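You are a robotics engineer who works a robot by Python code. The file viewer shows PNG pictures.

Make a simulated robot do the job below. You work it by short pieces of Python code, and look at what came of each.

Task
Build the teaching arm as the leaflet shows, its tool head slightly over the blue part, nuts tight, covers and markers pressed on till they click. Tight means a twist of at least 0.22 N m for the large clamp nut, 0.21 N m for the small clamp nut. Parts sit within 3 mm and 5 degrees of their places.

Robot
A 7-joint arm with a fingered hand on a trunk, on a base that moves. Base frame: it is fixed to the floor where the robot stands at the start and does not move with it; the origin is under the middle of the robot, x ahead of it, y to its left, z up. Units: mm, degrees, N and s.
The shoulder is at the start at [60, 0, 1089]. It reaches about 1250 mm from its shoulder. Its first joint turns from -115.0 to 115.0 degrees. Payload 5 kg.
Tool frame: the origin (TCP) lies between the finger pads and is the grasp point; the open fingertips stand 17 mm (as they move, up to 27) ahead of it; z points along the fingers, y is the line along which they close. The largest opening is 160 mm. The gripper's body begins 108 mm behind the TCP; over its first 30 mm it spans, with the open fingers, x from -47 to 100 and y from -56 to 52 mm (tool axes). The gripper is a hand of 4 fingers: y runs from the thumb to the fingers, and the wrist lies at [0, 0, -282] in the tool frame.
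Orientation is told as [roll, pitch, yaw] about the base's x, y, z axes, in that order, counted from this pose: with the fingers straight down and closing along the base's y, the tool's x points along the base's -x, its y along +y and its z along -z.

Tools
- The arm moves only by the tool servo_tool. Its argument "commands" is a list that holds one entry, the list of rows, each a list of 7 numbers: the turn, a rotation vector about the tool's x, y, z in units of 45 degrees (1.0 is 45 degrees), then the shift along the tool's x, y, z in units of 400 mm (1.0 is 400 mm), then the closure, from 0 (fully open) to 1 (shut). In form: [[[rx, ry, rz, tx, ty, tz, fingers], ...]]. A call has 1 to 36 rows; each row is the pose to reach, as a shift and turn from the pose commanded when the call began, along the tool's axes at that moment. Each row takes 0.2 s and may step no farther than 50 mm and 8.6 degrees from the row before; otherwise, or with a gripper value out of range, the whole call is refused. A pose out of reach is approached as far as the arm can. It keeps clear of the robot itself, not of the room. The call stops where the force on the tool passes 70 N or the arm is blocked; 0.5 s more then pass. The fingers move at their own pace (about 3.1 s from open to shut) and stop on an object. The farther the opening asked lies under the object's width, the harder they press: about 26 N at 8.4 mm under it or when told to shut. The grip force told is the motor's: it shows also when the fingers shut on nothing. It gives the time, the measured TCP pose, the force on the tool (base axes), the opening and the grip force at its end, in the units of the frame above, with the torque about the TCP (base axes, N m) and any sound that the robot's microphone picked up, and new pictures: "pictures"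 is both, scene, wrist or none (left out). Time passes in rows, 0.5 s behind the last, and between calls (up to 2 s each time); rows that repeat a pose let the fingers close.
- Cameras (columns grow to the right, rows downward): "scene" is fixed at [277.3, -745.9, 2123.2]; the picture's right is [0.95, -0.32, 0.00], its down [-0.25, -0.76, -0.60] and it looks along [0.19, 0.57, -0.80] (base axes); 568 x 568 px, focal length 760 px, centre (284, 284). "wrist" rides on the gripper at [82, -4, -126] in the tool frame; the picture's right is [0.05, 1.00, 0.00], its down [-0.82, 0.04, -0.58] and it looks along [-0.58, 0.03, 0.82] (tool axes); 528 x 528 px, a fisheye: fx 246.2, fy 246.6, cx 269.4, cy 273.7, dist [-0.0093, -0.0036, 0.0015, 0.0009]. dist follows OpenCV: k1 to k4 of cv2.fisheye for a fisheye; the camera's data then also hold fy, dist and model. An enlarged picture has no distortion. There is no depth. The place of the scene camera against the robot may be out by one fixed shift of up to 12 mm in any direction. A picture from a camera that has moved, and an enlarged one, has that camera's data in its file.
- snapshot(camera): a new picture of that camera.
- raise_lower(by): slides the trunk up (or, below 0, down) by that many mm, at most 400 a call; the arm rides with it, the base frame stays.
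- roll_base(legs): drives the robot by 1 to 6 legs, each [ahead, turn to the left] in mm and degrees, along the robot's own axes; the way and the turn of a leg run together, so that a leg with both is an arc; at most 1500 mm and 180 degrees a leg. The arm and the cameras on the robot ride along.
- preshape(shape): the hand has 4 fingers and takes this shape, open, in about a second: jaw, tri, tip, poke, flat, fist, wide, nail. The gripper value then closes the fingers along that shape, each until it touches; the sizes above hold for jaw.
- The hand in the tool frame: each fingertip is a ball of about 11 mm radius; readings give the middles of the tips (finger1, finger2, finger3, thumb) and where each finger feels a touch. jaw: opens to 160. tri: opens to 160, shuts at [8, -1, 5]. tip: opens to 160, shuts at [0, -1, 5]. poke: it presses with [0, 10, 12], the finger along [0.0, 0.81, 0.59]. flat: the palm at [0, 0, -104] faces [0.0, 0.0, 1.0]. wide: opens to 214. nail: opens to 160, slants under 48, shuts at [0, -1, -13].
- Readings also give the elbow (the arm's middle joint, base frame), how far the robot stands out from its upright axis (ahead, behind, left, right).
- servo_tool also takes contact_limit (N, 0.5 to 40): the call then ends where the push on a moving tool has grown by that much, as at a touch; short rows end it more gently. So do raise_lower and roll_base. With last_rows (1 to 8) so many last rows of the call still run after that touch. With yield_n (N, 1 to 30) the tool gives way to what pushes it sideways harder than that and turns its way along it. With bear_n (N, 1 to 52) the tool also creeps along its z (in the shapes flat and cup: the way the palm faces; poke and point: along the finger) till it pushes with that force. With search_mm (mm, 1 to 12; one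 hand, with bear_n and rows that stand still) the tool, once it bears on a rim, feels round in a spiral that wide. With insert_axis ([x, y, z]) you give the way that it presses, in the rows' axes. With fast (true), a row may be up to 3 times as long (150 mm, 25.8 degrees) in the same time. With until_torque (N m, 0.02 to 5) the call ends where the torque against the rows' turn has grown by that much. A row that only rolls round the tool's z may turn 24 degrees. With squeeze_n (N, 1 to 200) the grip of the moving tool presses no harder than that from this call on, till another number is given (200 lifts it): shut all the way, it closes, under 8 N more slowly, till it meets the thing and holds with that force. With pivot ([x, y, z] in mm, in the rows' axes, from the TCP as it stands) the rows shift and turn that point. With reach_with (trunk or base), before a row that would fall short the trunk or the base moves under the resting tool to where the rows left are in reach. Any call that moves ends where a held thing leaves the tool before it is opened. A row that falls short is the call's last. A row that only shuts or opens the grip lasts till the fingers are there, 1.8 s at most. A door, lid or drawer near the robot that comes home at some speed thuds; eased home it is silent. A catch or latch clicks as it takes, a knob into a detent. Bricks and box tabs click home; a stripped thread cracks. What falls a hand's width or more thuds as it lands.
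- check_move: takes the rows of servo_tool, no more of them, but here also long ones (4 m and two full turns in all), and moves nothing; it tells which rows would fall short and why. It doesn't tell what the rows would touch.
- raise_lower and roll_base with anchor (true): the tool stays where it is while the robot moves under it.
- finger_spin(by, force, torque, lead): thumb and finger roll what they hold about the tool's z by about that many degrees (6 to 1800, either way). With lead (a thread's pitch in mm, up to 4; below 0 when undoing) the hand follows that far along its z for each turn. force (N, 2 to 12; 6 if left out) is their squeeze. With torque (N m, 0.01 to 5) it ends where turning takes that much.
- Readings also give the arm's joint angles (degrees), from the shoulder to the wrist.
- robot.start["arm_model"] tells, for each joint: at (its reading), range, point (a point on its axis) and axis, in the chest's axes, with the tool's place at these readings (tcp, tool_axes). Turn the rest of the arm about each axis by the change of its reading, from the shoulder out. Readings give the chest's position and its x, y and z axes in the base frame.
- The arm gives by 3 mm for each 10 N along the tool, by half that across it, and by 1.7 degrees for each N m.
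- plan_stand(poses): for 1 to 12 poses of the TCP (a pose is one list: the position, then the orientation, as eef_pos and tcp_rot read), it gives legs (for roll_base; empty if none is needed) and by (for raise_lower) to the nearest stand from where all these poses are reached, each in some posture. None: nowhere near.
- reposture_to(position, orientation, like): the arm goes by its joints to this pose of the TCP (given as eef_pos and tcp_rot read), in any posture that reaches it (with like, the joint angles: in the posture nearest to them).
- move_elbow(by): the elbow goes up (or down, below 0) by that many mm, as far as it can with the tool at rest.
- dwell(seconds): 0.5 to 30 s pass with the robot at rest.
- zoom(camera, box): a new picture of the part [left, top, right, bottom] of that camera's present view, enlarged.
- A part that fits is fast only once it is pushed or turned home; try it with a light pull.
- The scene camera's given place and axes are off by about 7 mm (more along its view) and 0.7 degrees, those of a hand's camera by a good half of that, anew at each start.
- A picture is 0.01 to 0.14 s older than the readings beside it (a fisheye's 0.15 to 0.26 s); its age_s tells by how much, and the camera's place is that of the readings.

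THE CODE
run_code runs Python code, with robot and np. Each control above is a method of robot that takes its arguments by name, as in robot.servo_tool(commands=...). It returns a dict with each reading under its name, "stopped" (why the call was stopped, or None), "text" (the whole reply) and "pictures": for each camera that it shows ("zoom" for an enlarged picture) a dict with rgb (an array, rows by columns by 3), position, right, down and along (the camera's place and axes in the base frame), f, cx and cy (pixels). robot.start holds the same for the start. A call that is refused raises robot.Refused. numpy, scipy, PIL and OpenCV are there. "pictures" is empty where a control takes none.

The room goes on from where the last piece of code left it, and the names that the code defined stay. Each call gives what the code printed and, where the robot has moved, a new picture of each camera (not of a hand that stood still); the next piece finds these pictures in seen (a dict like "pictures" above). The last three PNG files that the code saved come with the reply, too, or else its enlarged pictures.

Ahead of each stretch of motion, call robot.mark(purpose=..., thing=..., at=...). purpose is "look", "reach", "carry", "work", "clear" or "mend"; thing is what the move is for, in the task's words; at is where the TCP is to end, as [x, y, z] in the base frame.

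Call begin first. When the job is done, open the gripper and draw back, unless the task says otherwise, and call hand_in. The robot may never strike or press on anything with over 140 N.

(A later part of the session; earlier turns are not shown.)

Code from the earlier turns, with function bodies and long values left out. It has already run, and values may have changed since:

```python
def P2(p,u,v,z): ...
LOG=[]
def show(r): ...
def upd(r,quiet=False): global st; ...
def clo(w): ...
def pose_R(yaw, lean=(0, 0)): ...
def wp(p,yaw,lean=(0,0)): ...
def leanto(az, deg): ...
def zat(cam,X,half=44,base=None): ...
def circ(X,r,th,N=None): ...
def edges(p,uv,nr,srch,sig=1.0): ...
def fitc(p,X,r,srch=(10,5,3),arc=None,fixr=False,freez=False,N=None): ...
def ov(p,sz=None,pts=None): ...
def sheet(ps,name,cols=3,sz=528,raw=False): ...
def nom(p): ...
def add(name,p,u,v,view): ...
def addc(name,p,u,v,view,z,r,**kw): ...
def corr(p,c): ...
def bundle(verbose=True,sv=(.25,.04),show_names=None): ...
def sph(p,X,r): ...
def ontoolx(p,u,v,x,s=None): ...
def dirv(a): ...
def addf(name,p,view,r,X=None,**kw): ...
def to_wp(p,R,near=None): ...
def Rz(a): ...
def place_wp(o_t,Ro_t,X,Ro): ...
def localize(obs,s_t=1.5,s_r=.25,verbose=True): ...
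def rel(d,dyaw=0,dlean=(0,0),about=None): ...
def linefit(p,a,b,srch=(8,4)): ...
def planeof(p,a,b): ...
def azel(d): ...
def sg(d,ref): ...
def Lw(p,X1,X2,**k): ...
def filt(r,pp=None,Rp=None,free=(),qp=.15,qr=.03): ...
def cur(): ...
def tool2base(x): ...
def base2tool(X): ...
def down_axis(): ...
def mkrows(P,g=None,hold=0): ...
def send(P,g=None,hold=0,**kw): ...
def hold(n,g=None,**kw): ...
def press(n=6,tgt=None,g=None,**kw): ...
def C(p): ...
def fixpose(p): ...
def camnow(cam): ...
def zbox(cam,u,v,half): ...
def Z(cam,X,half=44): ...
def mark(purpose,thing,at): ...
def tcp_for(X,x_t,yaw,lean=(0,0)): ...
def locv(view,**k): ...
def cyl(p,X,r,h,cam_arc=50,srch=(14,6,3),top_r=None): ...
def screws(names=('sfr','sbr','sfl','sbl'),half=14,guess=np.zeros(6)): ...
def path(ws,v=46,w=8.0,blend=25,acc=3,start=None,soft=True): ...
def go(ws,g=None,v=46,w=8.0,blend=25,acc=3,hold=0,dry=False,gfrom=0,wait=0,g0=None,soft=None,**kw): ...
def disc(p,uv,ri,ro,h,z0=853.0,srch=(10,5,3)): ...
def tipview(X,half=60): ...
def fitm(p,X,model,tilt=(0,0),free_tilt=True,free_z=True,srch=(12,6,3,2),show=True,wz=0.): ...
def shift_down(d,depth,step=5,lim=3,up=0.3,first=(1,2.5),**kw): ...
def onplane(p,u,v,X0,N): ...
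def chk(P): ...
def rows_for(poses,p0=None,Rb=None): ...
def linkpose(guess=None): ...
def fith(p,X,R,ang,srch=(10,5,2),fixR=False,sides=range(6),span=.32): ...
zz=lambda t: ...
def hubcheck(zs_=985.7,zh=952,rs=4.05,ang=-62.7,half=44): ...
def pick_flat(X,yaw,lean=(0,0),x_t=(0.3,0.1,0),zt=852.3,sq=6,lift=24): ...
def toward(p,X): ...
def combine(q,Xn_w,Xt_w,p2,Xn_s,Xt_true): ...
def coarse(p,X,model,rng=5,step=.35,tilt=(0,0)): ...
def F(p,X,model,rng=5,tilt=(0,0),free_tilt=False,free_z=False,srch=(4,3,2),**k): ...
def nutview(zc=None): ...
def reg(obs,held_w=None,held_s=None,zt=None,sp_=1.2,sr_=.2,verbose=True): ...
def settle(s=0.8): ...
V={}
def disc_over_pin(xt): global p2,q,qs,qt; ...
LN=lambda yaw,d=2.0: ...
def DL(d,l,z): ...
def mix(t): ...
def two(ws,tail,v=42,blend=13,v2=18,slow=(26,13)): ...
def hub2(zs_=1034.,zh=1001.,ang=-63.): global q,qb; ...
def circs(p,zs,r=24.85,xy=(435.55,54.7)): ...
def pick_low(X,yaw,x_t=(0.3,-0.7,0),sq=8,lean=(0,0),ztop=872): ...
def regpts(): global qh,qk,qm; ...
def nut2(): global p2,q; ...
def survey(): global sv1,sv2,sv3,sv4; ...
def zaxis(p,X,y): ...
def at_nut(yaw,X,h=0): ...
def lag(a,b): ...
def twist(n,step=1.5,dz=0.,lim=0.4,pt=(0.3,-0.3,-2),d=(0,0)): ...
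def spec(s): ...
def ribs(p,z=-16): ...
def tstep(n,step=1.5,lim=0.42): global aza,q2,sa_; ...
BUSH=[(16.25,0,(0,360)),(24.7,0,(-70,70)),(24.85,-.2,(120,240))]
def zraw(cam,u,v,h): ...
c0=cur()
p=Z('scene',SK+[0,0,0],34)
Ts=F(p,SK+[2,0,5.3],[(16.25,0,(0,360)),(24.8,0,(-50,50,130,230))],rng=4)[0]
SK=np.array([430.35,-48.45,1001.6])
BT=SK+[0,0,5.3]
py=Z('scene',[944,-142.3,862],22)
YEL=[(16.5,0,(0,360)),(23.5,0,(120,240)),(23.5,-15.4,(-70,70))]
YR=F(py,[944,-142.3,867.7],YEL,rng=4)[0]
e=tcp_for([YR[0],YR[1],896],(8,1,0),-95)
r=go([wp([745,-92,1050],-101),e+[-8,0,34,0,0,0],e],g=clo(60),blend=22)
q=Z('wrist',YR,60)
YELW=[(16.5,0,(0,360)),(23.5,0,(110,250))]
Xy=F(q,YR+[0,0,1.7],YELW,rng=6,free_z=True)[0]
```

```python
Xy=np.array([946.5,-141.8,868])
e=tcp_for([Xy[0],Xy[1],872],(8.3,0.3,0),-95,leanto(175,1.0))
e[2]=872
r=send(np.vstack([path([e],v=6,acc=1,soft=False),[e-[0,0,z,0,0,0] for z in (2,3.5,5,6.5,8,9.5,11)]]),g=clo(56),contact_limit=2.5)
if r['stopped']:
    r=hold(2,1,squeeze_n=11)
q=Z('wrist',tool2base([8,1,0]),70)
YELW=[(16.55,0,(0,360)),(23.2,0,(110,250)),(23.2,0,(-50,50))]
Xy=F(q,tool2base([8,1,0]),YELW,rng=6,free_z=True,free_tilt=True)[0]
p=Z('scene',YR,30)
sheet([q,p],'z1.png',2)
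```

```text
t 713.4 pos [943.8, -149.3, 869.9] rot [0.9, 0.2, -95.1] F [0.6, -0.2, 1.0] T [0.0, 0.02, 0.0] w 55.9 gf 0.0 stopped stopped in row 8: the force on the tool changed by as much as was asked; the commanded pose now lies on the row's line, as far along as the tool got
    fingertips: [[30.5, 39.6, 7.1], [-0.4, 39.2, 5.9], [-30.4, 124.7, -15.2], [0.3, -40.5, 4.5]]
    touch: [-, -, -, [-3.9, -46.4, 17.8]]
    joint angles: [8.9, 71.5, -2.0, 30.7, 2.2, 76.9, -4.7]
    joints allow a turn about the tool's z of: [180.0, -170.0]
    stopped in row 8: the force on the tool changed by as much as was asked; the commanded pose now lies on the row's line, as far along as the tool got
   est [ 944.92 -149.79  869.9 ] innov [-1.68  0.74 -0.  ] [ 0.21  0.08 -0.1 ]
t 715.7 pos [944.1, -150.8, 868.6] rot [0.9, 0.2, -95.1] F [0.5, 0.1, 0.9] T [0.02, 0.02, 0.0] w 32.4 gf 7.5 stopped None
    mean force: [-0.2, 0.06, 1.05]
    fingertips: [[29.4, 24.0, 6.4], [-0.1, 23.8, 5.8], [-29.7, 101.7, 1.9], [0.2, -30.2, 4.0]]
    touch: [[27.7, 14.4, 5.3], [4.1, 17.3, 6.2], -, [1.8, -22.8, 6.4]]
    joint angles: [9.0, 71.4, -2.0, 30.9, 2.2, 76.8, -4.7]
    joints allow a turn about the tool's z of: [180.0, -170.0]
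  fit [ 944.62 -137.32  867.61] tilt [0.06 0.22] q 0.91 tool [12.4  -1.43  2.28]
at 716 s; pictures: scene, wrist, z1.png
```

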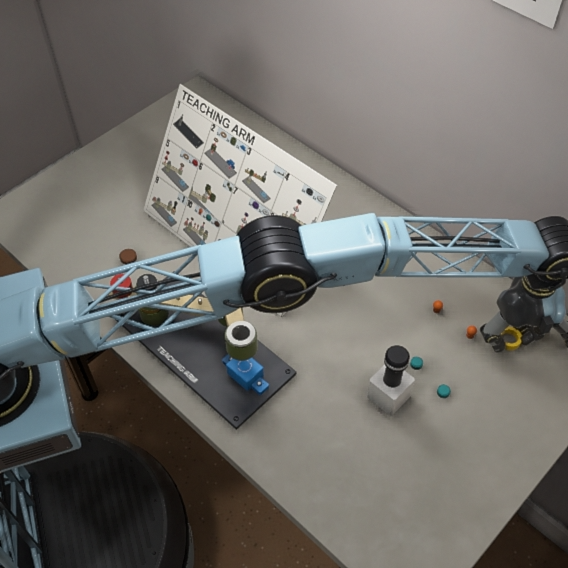

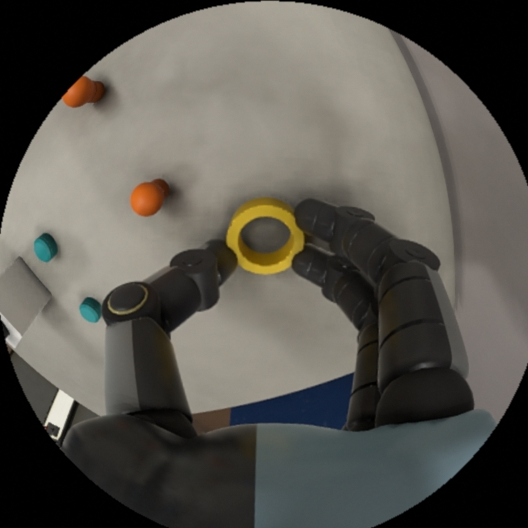

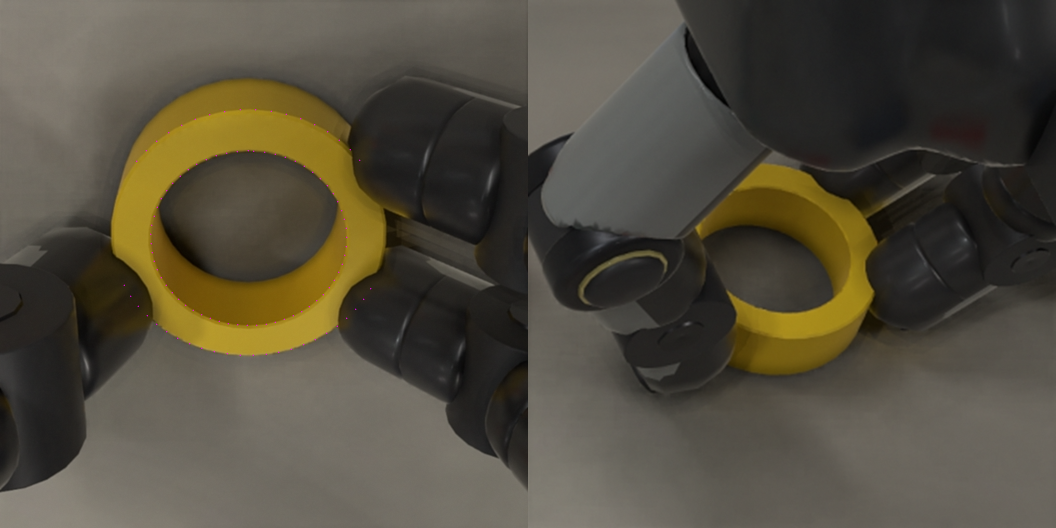

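```python
c=cur()
mark('carry','yellow ring',[426,-60,1030])
r=send([c+[0,0,z,0,0,0] for z in (1,3,7,13,21,30)],1)
q=Z('wrist',tool2base([12,-1,2]),70);Xy,ty,_=F(q,tool2base([12.4,-1.4,2.3]),YELW,rng=5,free_z=True,free_tilt=True)
p=Z('scene',Xy,30)
sheet([q,p],'z1.png',2)
```

```text
t 717.3 pos [946.1, -148.8, 898.6] rot [1.0, 0.2, -95.1] F [-0.5, -0.2, 0.2] T [-0.02, -0.01, -0.01] w 32.1 gf 7.7 stopped None
    fingertips: [[29.4, 24.0, 6.4], [-0.1, 23.8, 5.8], [-29.3, 98.7, 3.2], [0.2, -30.2, 4.0]]
    touch: [[28.1, 15.1, 6.6], [4.6, 16.4, 5.4], -, [2.6, -21.7, 3.9]]
    joint angles: [8.9, 70.9, -2.0, 28.1, 2.2, 80.0, -4.6]
    joints allow a turn about the tool's z of: [180.0, -170.0]
   est [ 945.24 -149.52  899.24] innov [ 1.18  0.99 -1.3 ] [ 0.14 -0.04 -0.07]
  fit [ 944.78 -137.03  896.85] tilt [ 0.34 -0.07] q 0.92 tool [12.4  -1.6   2.38]
at 717 s; pictures: scene, wrist, z1.png
```

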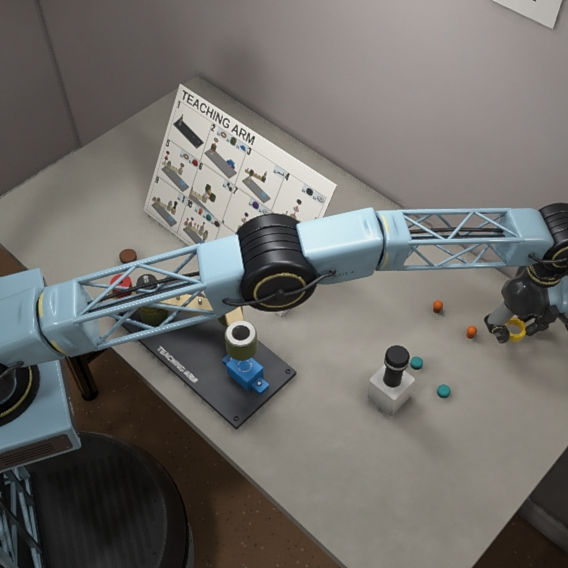

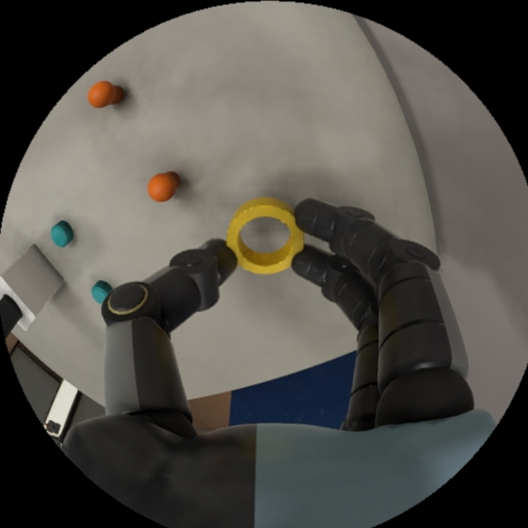

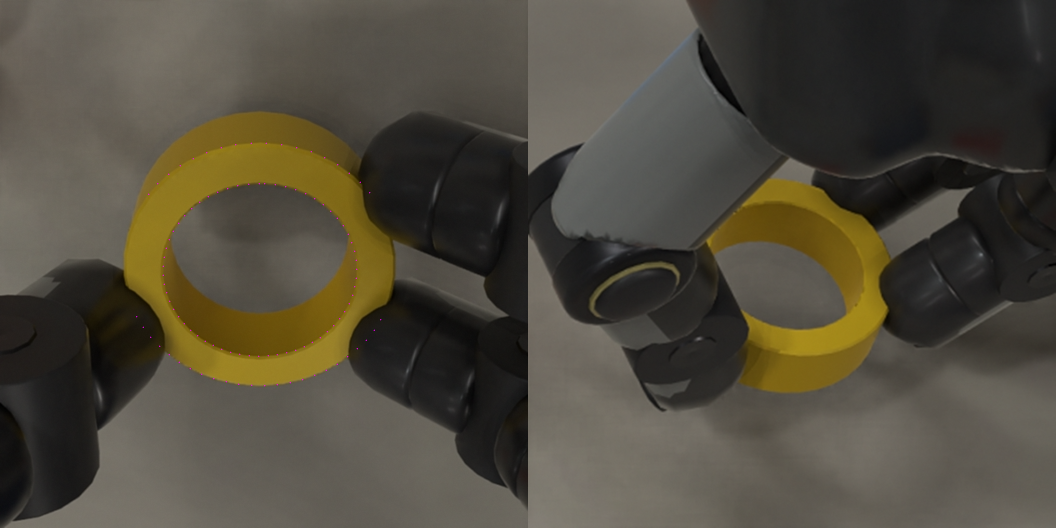

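```python
XT=np.array([12.4,-1.6,2.4])
ln=leanto(160,1.0)
e=tcp_for([BT[0],BT[1],1006.9+5+15.4+1.5],XT,-110,ln)
ws=[wp([925,-138,960],-96,leanto(174,1)),wp([780,-92,1052],-101,leanto(169,1)),e+[40,-2,20,1,0,0],e+[0,0,8,0,0,0],e]
mark('carry','yellow ring',e)
r=go(ws,g=1,v=40,acc=5,blend=18)
settle(.9)
q0=Z('wrist',tool2base([12,-1,8]),70);Xw,tw,_=F(q0,tool2base(XT),YELW,rng=5,free_z=True,free_tilt=True)
p=Z('scene',BT+[0,0,6],30)
q=Z('wrist',BT+[0,10,4],46)
sheet([q0,p,q],'z1.png',3)
```

```text
t 721.8 pos [426.6, -62.3, 1031.5] rot [1.0, -0.3, -109.4] F [-0.1, 0.6, 0.2] T [0.04, -0.02, 0.03] w 32.4 gf 7.8 stopped None
    fingertips: [[29.4, 24.0, 6.4], [-0.1, 23.8, 5.8], [-30.2, 94.0, 4.8], [0.2, -30.2, 4.0]]
    touch: [[26.8, 16.1, 5.6], [3.1, 17.8, 5.7], -, [3.3, -20.3, 3.5]]
    joint angles: [2.6, 0.7, -5.6, 131.1, -0.6, 47.3, 11.9]
    joints allow a turn about the tool's z of: [160.0, -180.0]
   est [ 426.94  -61.72 1031.41] innov [-0.97 -1.66  0.27] [-0.28  0.1   0.6 ]
   est [ 426.76  -61.95 1031.49] innov [-0.44 -0.58  0.19] [-0.17  0.06  0.37]
  fit [ 429.87  -49.68 1029.36] tilt [-1.31  0.4 ] q 0.91 tool [12.61 -1.24  2.07]
at 723 s; pictures: scene, wrist, z1.png
```

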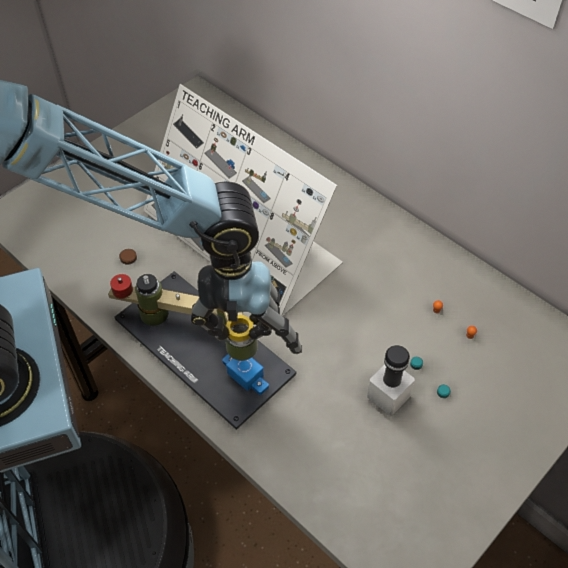

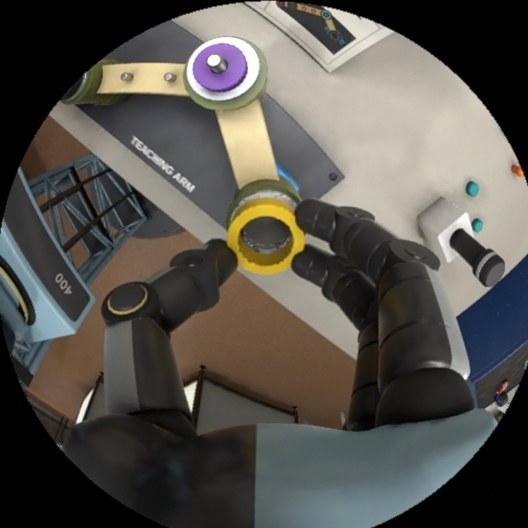

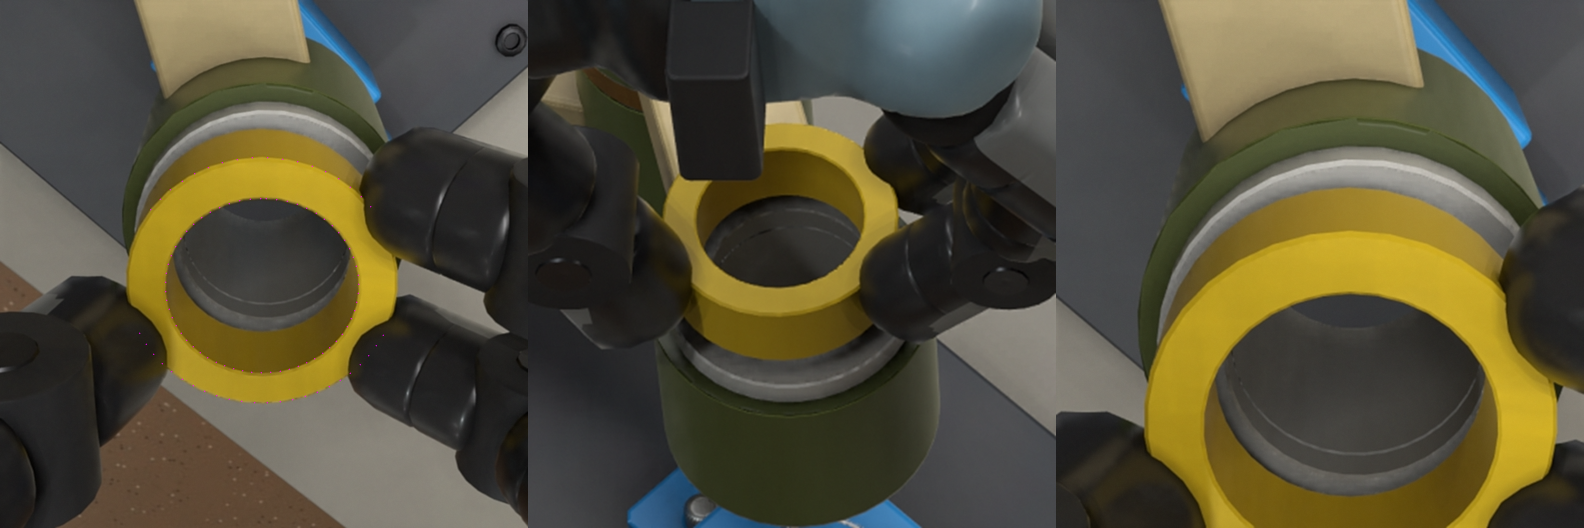

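```python
Kw=F(q,BT,[(24.85,-0.3,(-70,70))],rng=1.5,srch=(3,2))[0]
Kw2=F(q,SK,[(27.85,0,(-70,-25,25,60))],rng=1.5,srch=(3,2))[0]
Ts=F(p,[430,-49.5,1027.5],[(16.55,0,(-80,80,130,170))],rng=3)[0]
Ts2=F(p,[430,-49.5,1027.5],[(23.3,-15.2,(-45,45))],rng=3)[0]
Ks=F(p,BT,[(24.85,-5.3,(-55,55))],rng=1.5)[0]
Ks2=F(p,SK,[(27.85,-41.5,(-75,75))],rng=1.5)[0]
sheet([q,p],'z1.png',2)
x=reg([(q,Kw,BT,.25),(q,Kw2,SK,.25)],(q0,Xw),(p,Ts),zt=2.5)
print(BT)
```

```text
fit [ 430.96  -49.52 1006.9 ] tilt [0. 0.] q 0.88 tool [13.19 -0.66 24.54]
  fit [ 430.52  -50.23 1001.6 ] tilt [0. 0.] q 0.8 tool [12.4  -0.93 29.84]
  fit [ 429.87  -46.41 1027.5 ] tilt [0. 0.] q 0.93 tool [15.7  -2.37  3.9 ]
  fit [ 429.9   -46.49 1027.5 ] tilt [0. 0.] q 1.0 tool [15.63 -2.31  3.9 ]
  fit [ 430.46  -48.13 1006.9 ] tilt [0. 0.] q 1.0 tool [14.33 -1.6  24.52]
  fit [ 430.12  -48.27 1001.6 ] tilt [0. 0.] q 0.94 tool [14.11 -1.96 29.82]
  pose corr [-0.44  1.29 -0.25  0.03 -0.02  0.01] held [ 429.55  -47.99 1029.9 ] +- [0.15 0.18 0.3 ] chi2 6.1
  res [1.4 1.6 0.1 0.1]
[ 430.4  -48.5 1006.9]
at 723 s; pictures: z1.png
```

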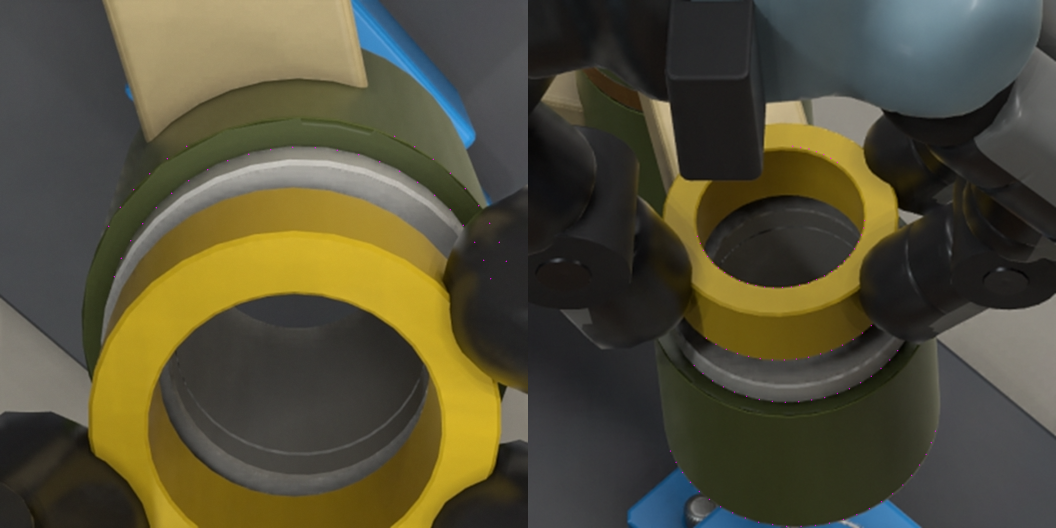

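```python
q=Z('wrist',BT+[0,8,2],46)
Kw=F(q,BT+[0,-1,0],[(24.85,-5.3,(-45,45)),(27.85,-5.3,(-45,-25,25,45)),(16.25,0,(130,230))],rng=3,srch=(3,2))[0]
Kw1=F(q,Kw,[(16.25,0,(130,230))],rng=.5,srch=(3,2))[0]
Xw2=F(q,Xw,[(16.55,0,(-90,90)),(23.3,-15.3,(-40,40)),(16.55,-15.4,(130,230))],rng=1,free_z=True,srch=(3,2))[0]
sheet([q],'z1.png',1,sz=1056)
x=reg([(q,Kw,BT,.2)],(q0,Xw),(p,Ts),zt=2.5)
```

```text
fit [ 430.28  -51.89 1006.9 ] tilt [0. 0.] q 0.6 tool [10.74 -0.5  24.55]
  fit [ 430.3   -51.82 1006.9 ] tilt [0. 0.] q 1.0 tool [10.81 -0.5  24.55]
  fit [ 429.88  -49.71 1030.38] tilt [0. 0.] q 0.71 tool [12.58 -1.2   1.06]
  pose corr [-0.1   2.79 -1.23  0.02 -0.    0.01] held [ 429.78  -46.86 1028.19] +- [0.15 0.18 0.3 ] chi2 6.6
  res [0.4 0.  0. ]
at 723 s; pictures: z1.png
```

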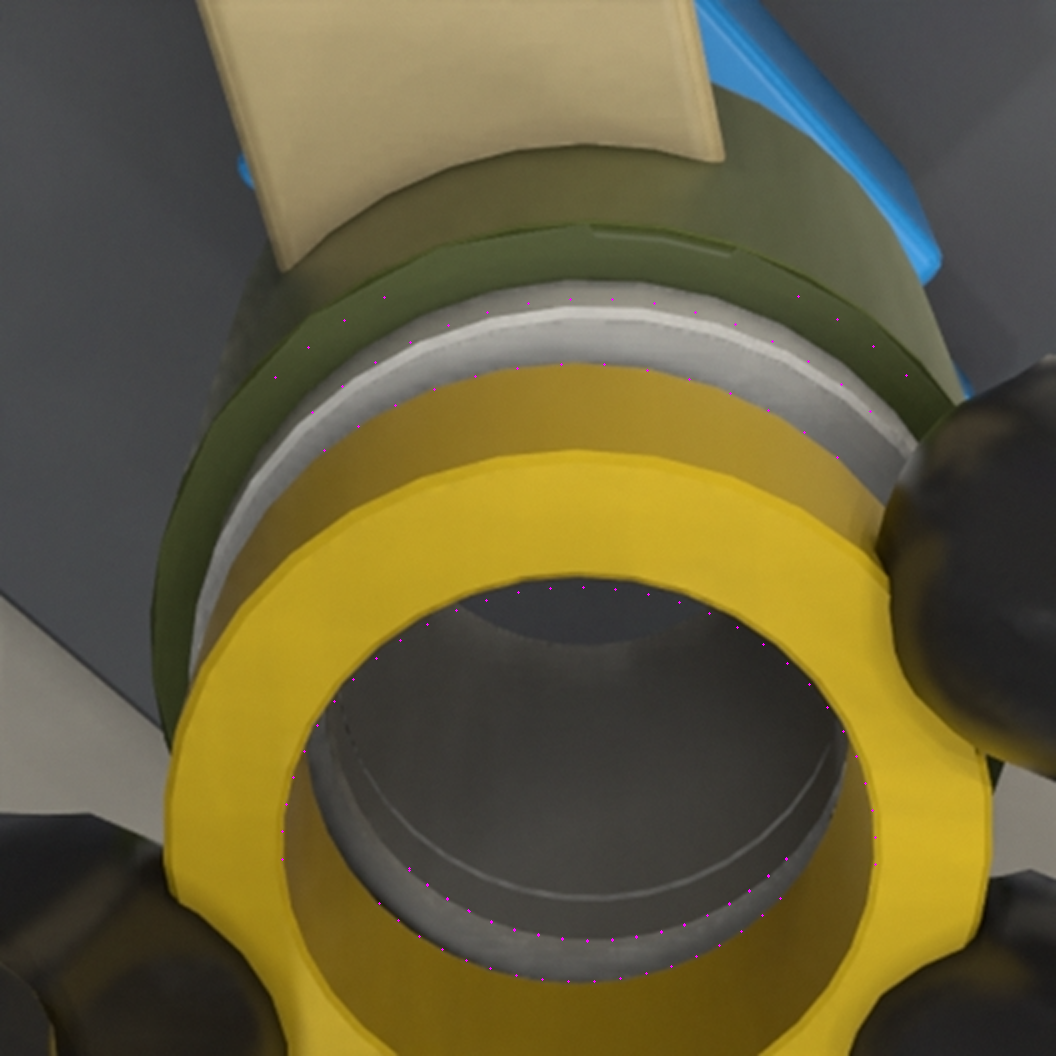

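```python
q=Z('wrist',BT+[0,8,2],46)
Kw=fitm(q,[430.3,-49.7,1011],[(24.85,-5.3,(-45,45)),(27.85,-5.3,(-45,-25,25,45)),(16.25,0,(130,230))],free_tilt=False,free_z=True,srch=(6,4,3,2))[0]
Xw2=fitm(q,Xw,[(16.55,0,(-90,90)),(23.2,0,(-40,40))],free_tilt=False,free_z=True,srch=(4,3,2))[0]
for h in (13,13.5,14,14.5,15,15.4):
    print(h,end=' ');fitm(dict(q,_ov=[]),Xw,[(23.3,-h,(-40,40)),(16.55,-h,(130,230))],free_tilt=False,free_z=False,srch=(8,4,3,2))
sheet([q],'z1.png',1,sz=1056)
x=reg([(q,Kw,BT,.2)],(q0,Xw),(p,Ts),zt=1,sp_=4)
```

```text
fit [ 430.88  -49.94 1010.22] tilt [0. 0.] q 0.92 tool [12.76 -0.54 21.22]
  fit [ 429.88  -49.62 1029.17] tilt [0. 0.] q 1.0 tool [12.67 -1.25  2.26]
13   fit [ 429.75  -49.16 1029.36] tilt [0. 0.] q 0.86 tool [13.06 -1.52  2.07]
13.5   fit [ 429.84  -49.41 1029.36] tilt [0. 0.] q 0.89 tool [12.85 -1.36  2.07]
14   fit [ 429.9   -49.64 1029.36] tilt [0. 0.] q 1.0 tool [12.65 -1.22  2.07]
14.5   fit [ 429.84  -49.85 1029.36] tilt [0. 0.] q 1.0 tool [12.44 -1.21  2.07]
15   fit [ 429.77  -50.06 1029.36] tilt [0. 0.] q 1.0 tool [12.22 -1.2   2.08]
15.4   fit [ 429.74  -50.14 1029.36] tilt [0. 0.] q 0.9 tool [12.13 -1.2   2.08]
  pose corr [-0.18  2.59 -0.85  0.    0.01  0.  ] held [ 429.7   -47.08 1028.54] +- [0.15 0.18 0.32] chi2 0.5
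  res [0.1 0.1 0.1]
at 723 s; pictures: z1.png
```

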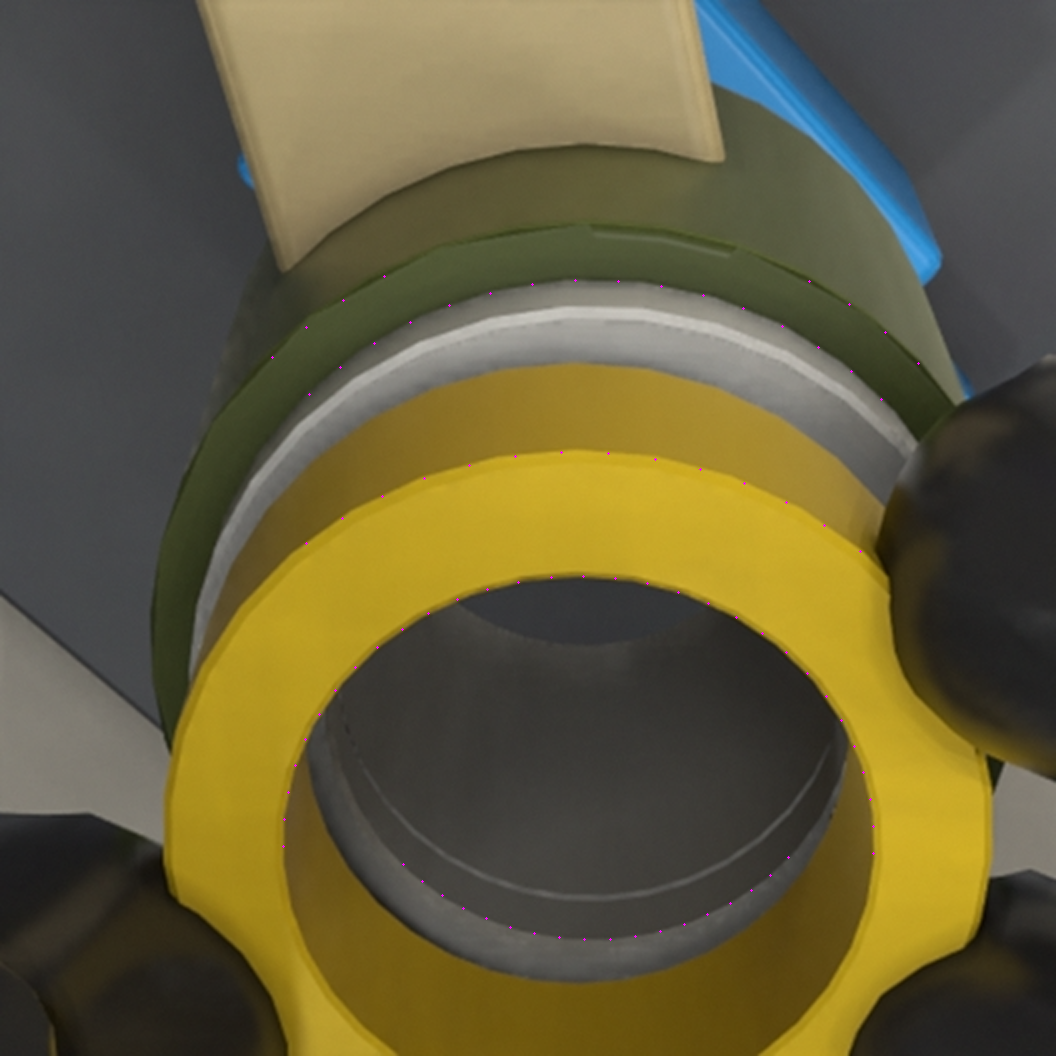

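```python
c0=cur()
a=rel([0.7,-1.0,-0.5],0,(0.5,-0.1),about=[429.7,-47.4,1013.5])
mark('carry','yellow ring',a-[0,0,6.5,0,0,0])
r=send([a-[0,0,z,0,0,0] for z in (0,2,4,5.3,6.3,7.3,8.3,9.3)],contact_limit=2)
print('down',c0[2]-cur()[2])
def ringcheck():
    global p,q
    p=Z('scene',BT+[0,0,4],28);q=Z('wrist',BT+[0,6,6],50)
    Ts=F(p,BT+[0,0,15],[(16.55,0,(-80,80,130,170))],rng=3)[0]
    Ks2=F(p,SK,[(27.85,-41.5,(-75,75))],rng=1.5)[0]
    Xw2=F(q,tool2base([12.6,-1.25,2.2]),[(16.55,0,(0,360)),(23.2,0,(-40,40))],rng=2,free_z=True,srch=(4,3,2))[0]
    sheet([q,p],'z1.png',2,sz=700)
ringcheck()
```

```text
t 724.2 pos [429.0, -62.1, 1025.4] rot [1.0, 0.5, -109.7] F [1.2, -0.3, 0.7] T [0.04, -0.01, 0.0] w 33.3 gf 9.1 stopped stopped in row 5: the force on the tool changed by as much as was asked; the commanded pose now lies on the row's line, as far along as the tool got
    fingertips: [[29.4, 24.0, 6.4], [-0.1, 23.7, 5.2], [-30.2, 94.0, 4.8], [0.2, -30.2, 4.0]]
    touch: [[26.7, 15.1, 5.7], [3.2, 15.4, 5.3], -, [4.1, -20.8, 3.4]]
    joint angles: [3.0, 1.2, -6.0, 131.3, 0.5, 46.4, 10.6]
    joints allow a turn about the tool's z of: [160.0, -180.0]
    stopped in row 5: the force on the tool changed by as much as was asked; the commanded pose now lies on the row's line, as far along as the tool got
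   est [ 427.91  -62.8  1025.4 ] innov [ 1.57  1.01 -0.  ] [ 0.13 -0.13 -0.04]
down 6.089981062847301
  fit [ 430.95  -48.11 1021.9 ] tilt [0. 0.] q 1.0 tool [14.84 -2.14  3.56]
  fit [ 430.15  -48.26 1001.6 ] tilt [0. 0.] q 0.69 tool [14.29 -3.18 23.84]
  fit [ 430.91  -50.45 1023.88] tilt [0. 0.] q 1.0 tool [12.62 -1.36  1.58]
at 724 s; pictures: scene, wrist, z1.png
```

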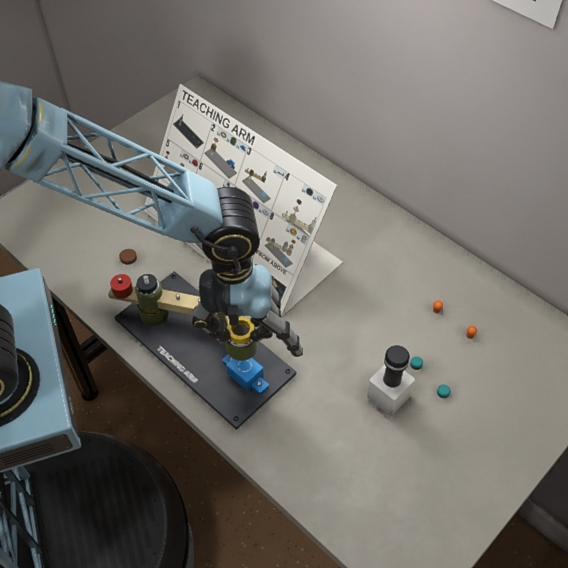

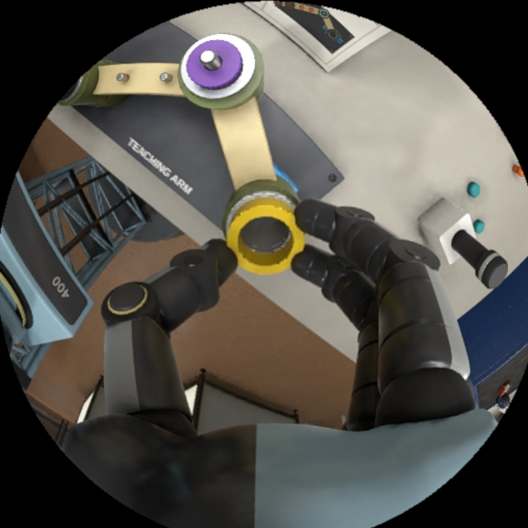

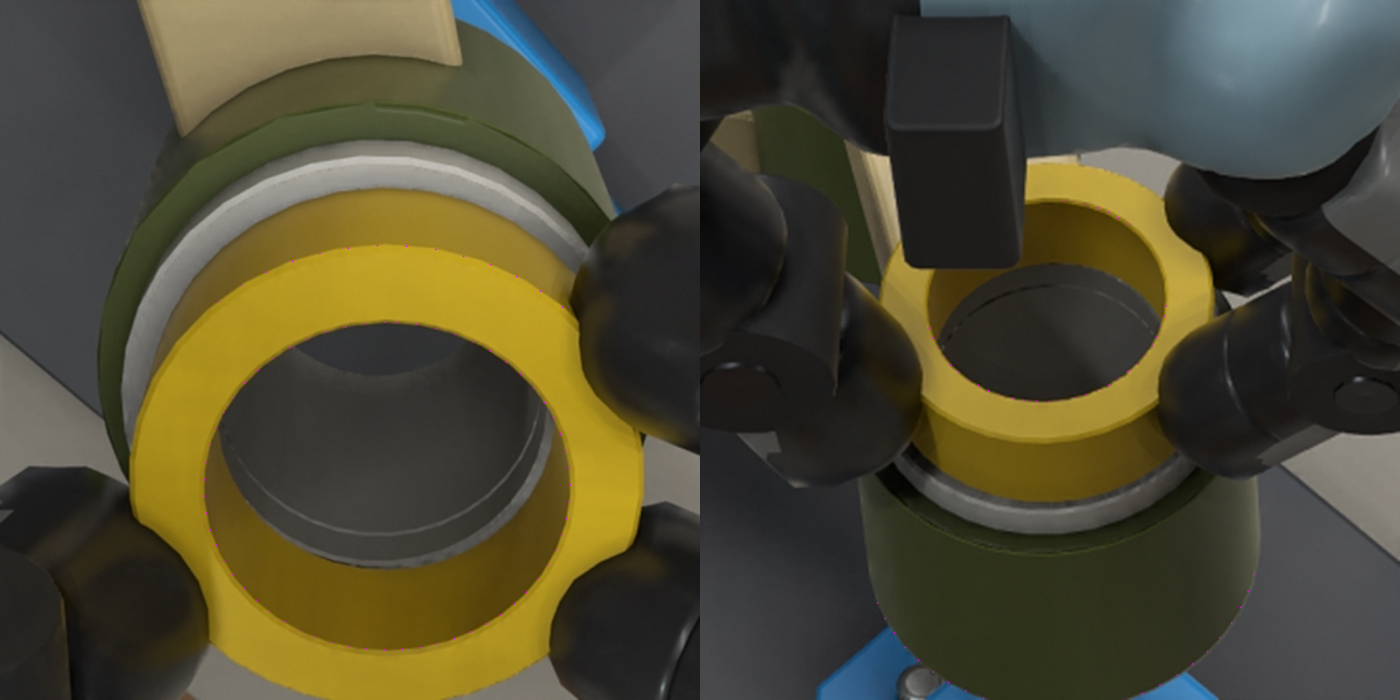

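```python
def ringoff():
    global p,q
    p=Z('scene',BT+[0,0,4],28);q=Z('wrist',BT+[0,6,6],50)
    Xr=F(q,tool2base([12.6,-1.25,2.0]),[(16.55,0,(0,360)),(23.2,0,(-40,40))],rng=2,free_z=True,srch=(4,3,2))[0]
    Rb=fitm(q,Xr,[(23.3,-14.2,(-50,50)),(16.55,-14.2,(125,235))],free_tilt=False,free_z=False,srch=(4,3,2))[0]
    Kw=F(q,Xr-[.5,0,14.2],[(24.85,-5.3,(-75,45)),(27.85,-5.3,(-90,-25,25,45))],rng=2,free_z=False,srch=(4,3,2))[0]
    Ts=F(p,BT+[0,0,14.6],[(16.55,0,(-80,80,130,170))],rng=3)[0]
    Tb=F(p,BT,[(23.3,0,(-45,45))],rng=2)[0]
    Kb=F(p,BT,[(24.85,-5.3,(-50,50))],rng=1.5)[0]
    print('wrist ring-bush',Rb-Kw,'scene',Tb-Kb,Ts-Kb)
    sheet([q,p],'z1.png',2,sz=800)
ringoff()
```

```text
fit [ 430.91  -50.45 1023.88] tilt [0. 0.] q 1.0 tool [12.63 -1.36  1.58]
  fit [ 430.97  -50.22 1023.88] tilt [0. 0.] q 0.84 tool [12.87 -1.38  1.58]
  fit [ 430.7   -48.93 1009.68] tilt [0. 0.] q 0.66 tool [13.89 -2.3  15.77]
  fit [ 431.01  -47.85 1021.5 ] tilt [0. 0.] q 1.0 tool [15.09 -2.18  3.96]
  fit [ 430.07  -49.1  1006.9 ] tilt [0. 0.] q 0.94 tool [13.5  -2.88 18.54]
  fit [ 430.4   -48.25 1006.9 ] tilt [0. 0.] q 1.0 tool [14.41 -2.86 18.55]
wrist ring-bush [ 0.3 -1.3 14.2] scene [-0.3 -0.9  0. ] [ 0.6  0.4 14.6]
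at 724 s; pictures: z1.png
```

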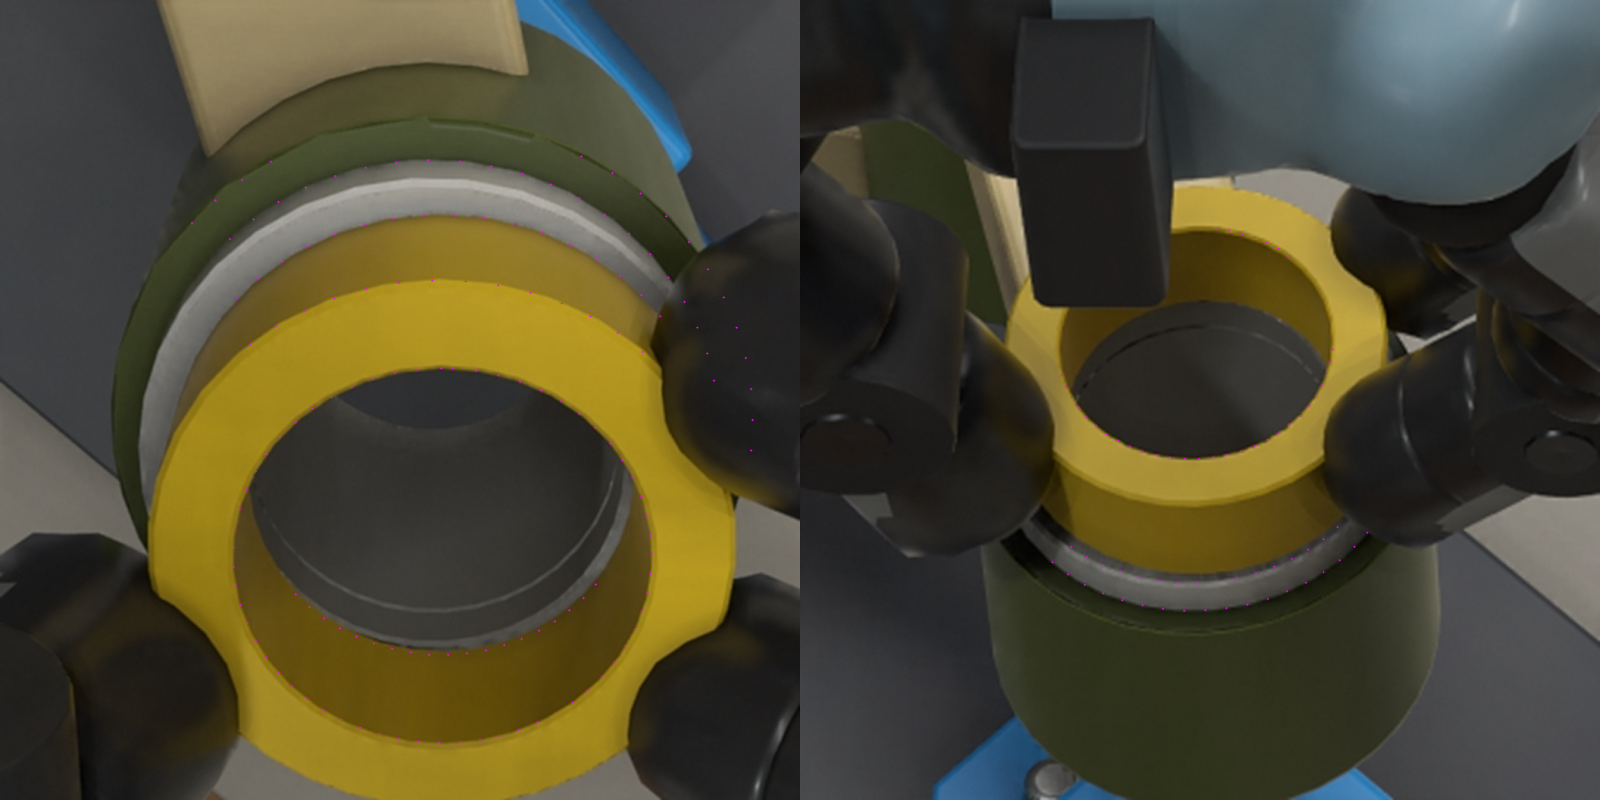

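```python
c0=cur()
a=c0+[-0.6,0.3,0.1,0,0,0]
r=send([a,a,a],1)
mark('clear','yellow ring',a+[14,-12,45,0,0,0])
r=hold(1,clo(58))
r=go([a+[0,0,24,0,0,0],a+[14,-12,45,0,0,0]],g=clo(62),v=25,acc=2,blend=8)
p=Z('scene',BT+[0,0,4],26);q=Z('wrist',BT+[0,0,8],44)
YEL2=[(16.55,0,(0,360)),(23.2,0,(-40,40,140,220))]
Ts=F(p,BT+[0,0,15],YEL2,rng=3)[0]
Kb=F(p,BT,[(24.85,-5.3,(-80,80))],rng=1.5)[0]
Tb=F(p,BT+[0,0,0],[(16.55,0,(130,230))],rng=2)[0]
Xr=F(q,BT+[0,0,17],YEL2,rng=4,free_z=True)[0]
sheet([q,p],'z1.png',2,sz=800)
```

```text
t 724.9 pos [427.5, -62.3, 1026.1] rot [1.0, 0.5, -109.7] F [0.2, 0.1, 1.4] T [0.0, -0.01, 0.01] w 32.1 gf 7.3 stopped None
    mean force: [0.25, 0.04, 0.86]
    fingertips: [[29.4, 24.0, 6.4], [-0.6, 24.1, 6.1], [-30.2, 94.0, 4.8], [0.2, -30.2, 4.0]]
    touch: [[26.6, 15.2, 5.8], [2.4, 16.2, 5.8], -, [4.1, -21.1, 4.7]]
    joint angles: [2.9, 0.9, -6.0, 131.6, 0.5, 46.4, 10.8]
    joints allow a turn about the tool's z of: [160.0, -180.0]
   est [ 427.36  -62.45 1025.81] innov [0.19 0.2  0.6 ] [ 0.1  -0.09 -0.03]
t 726.4 pos [427.5, -62.3, 1025.7] rot [1.0, 0.5, -109.7] F [-0.5, 0.5, 1.0] T [0.01, 0.0, 0.01] w 57.8 gf 0.1 stopped None
    mean force: [0.23, 0.04, 0.28]
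    fingertips: [[29.9, 40.2, 6.7], [0.0, 39.5, 6.9], [-29.8, 122.7, -12.6], [0.1, -42.0, 3.7]]
    joint angles: [2.9, 1.0, -6.0, 131.6, 0.4, 46.4, 10.8]
    joints allow a turn about the tool's z of: [160.0, -180.0]
t 727.8 pos [441.4, -73.7, 1069.3] rot [1.0, 0.5, -109.7] F [0.3, 0.3, -0.6] T [-0.01, -0.02, -0.03] w 61.2 gf 0.0 stopped None
    fingertips: [[30.4, 41.1, 6.7], [0.3, 40.7, 6.0], [-30.5, 124.5, -14.4], [-0.1, -43.1, 3.9]]
    joint angles: [3.5, -0.5, -6.6, 126.5, 0.2, 52.9, 9.8]
    joints allow a turn about the tool's z of: [160.0, -180.0]
   est [ 441.33  -74.32 1070.07] innov [ 0.09  0.8  -1.2 ] [ 0.1  -0.09 -0.03]
  fit [ 429.06  -47.15 1021.9 ] tilt [0. 0.] q 0.87 tool [ 21.11 -21.51  47.97]
  fit [ 430.04  -47.97 1006.9 ] tilt [0. 0.] q 1.0 tool [ 20.56 -20.55  62.98]
  fit [ 428.94  -47.55 1006.9 ] tilt [0. 0.] q 1.0 tool [ 20.59 -21.73  62.96]
  fit [ 429.28  -48.99 1023.09] tilt [0. 0.] q 1.0 tool [ 19.46 -20.66  46.78]
at 728 s; pictures: scene, wrist, z1.png
```

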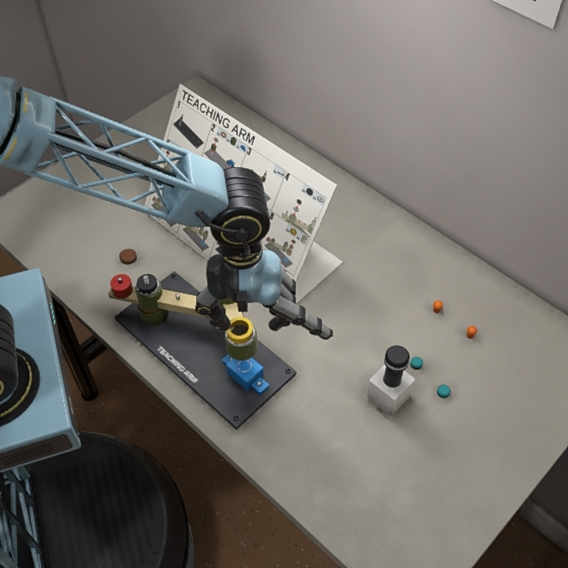

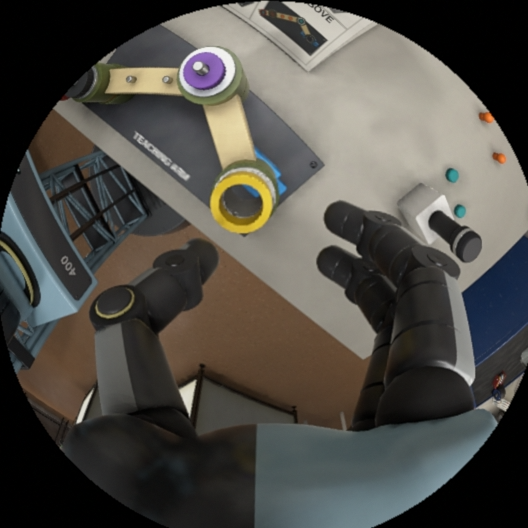

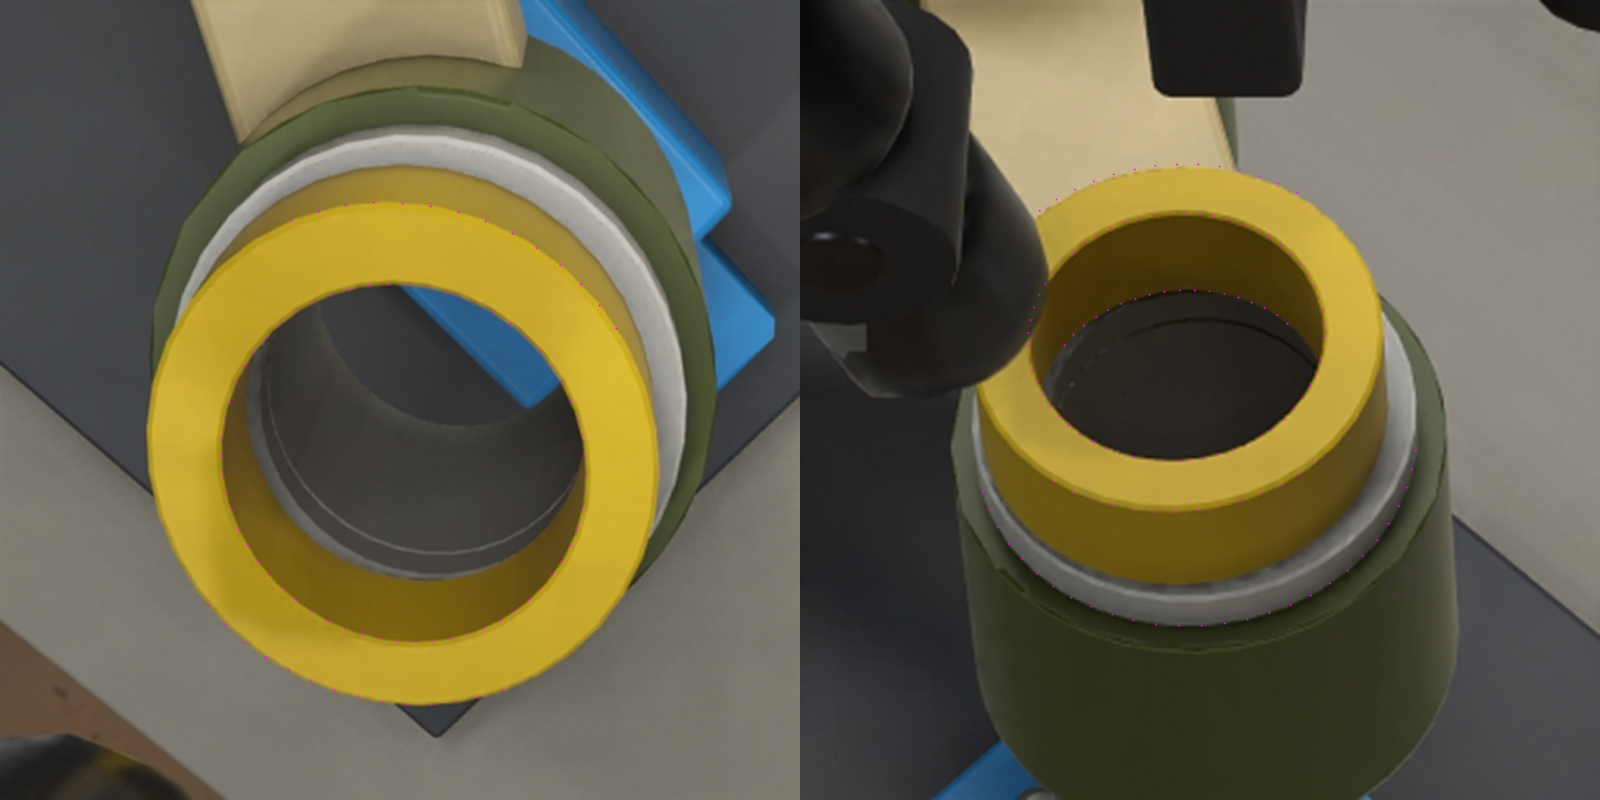

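```python
a=Z('scene',[671,-174,960],42);b=Z('wrist',[671,-174,970],50)
c=zraw('scene',232,258,24);d=zraw('scene',205,240,24);e=zraw('scene',168,210,24)
sheet([a,b],'z1.png',2,sz=700,raw=True)
sheet([c,d,e],'z2.png',3,sz=568,raw=True)
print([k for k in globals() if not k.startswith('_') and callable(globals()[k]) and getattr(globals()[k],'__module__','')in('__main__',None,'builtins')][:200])
print(V.keys())
```

```text
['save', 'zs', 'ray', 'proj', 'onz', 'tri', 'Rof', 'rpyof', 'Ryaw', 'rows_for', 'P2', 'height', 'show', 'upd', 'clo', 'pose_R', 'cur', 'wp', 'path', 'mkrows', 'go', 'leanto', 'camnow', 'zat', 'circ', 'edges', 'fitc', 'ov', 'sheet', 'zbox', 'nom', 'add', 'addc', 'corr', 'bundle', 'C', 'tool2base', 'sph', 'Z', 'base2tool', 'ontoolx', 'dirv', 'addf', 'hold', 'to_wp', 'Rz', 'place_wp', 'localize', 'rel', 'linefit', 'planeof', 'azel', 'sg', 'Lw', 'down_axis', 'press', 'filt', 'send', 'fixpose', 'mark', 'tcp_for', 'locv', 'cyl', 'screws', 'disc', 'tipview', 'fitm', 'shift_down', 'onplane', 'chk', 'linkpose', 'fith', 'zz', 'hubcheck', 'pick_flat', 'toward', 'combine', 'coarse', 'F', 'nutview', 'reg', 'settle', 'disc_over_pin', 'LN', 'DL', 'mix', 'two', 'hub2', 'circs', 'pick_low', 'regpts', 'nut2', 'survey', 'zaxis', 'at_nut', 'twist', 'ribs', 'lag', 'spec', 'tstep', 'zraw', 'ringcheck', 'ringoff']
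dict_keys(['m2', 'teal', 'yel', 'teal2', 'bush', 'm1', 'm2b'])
at 728 s; pictures: z1.png, z2.png
```

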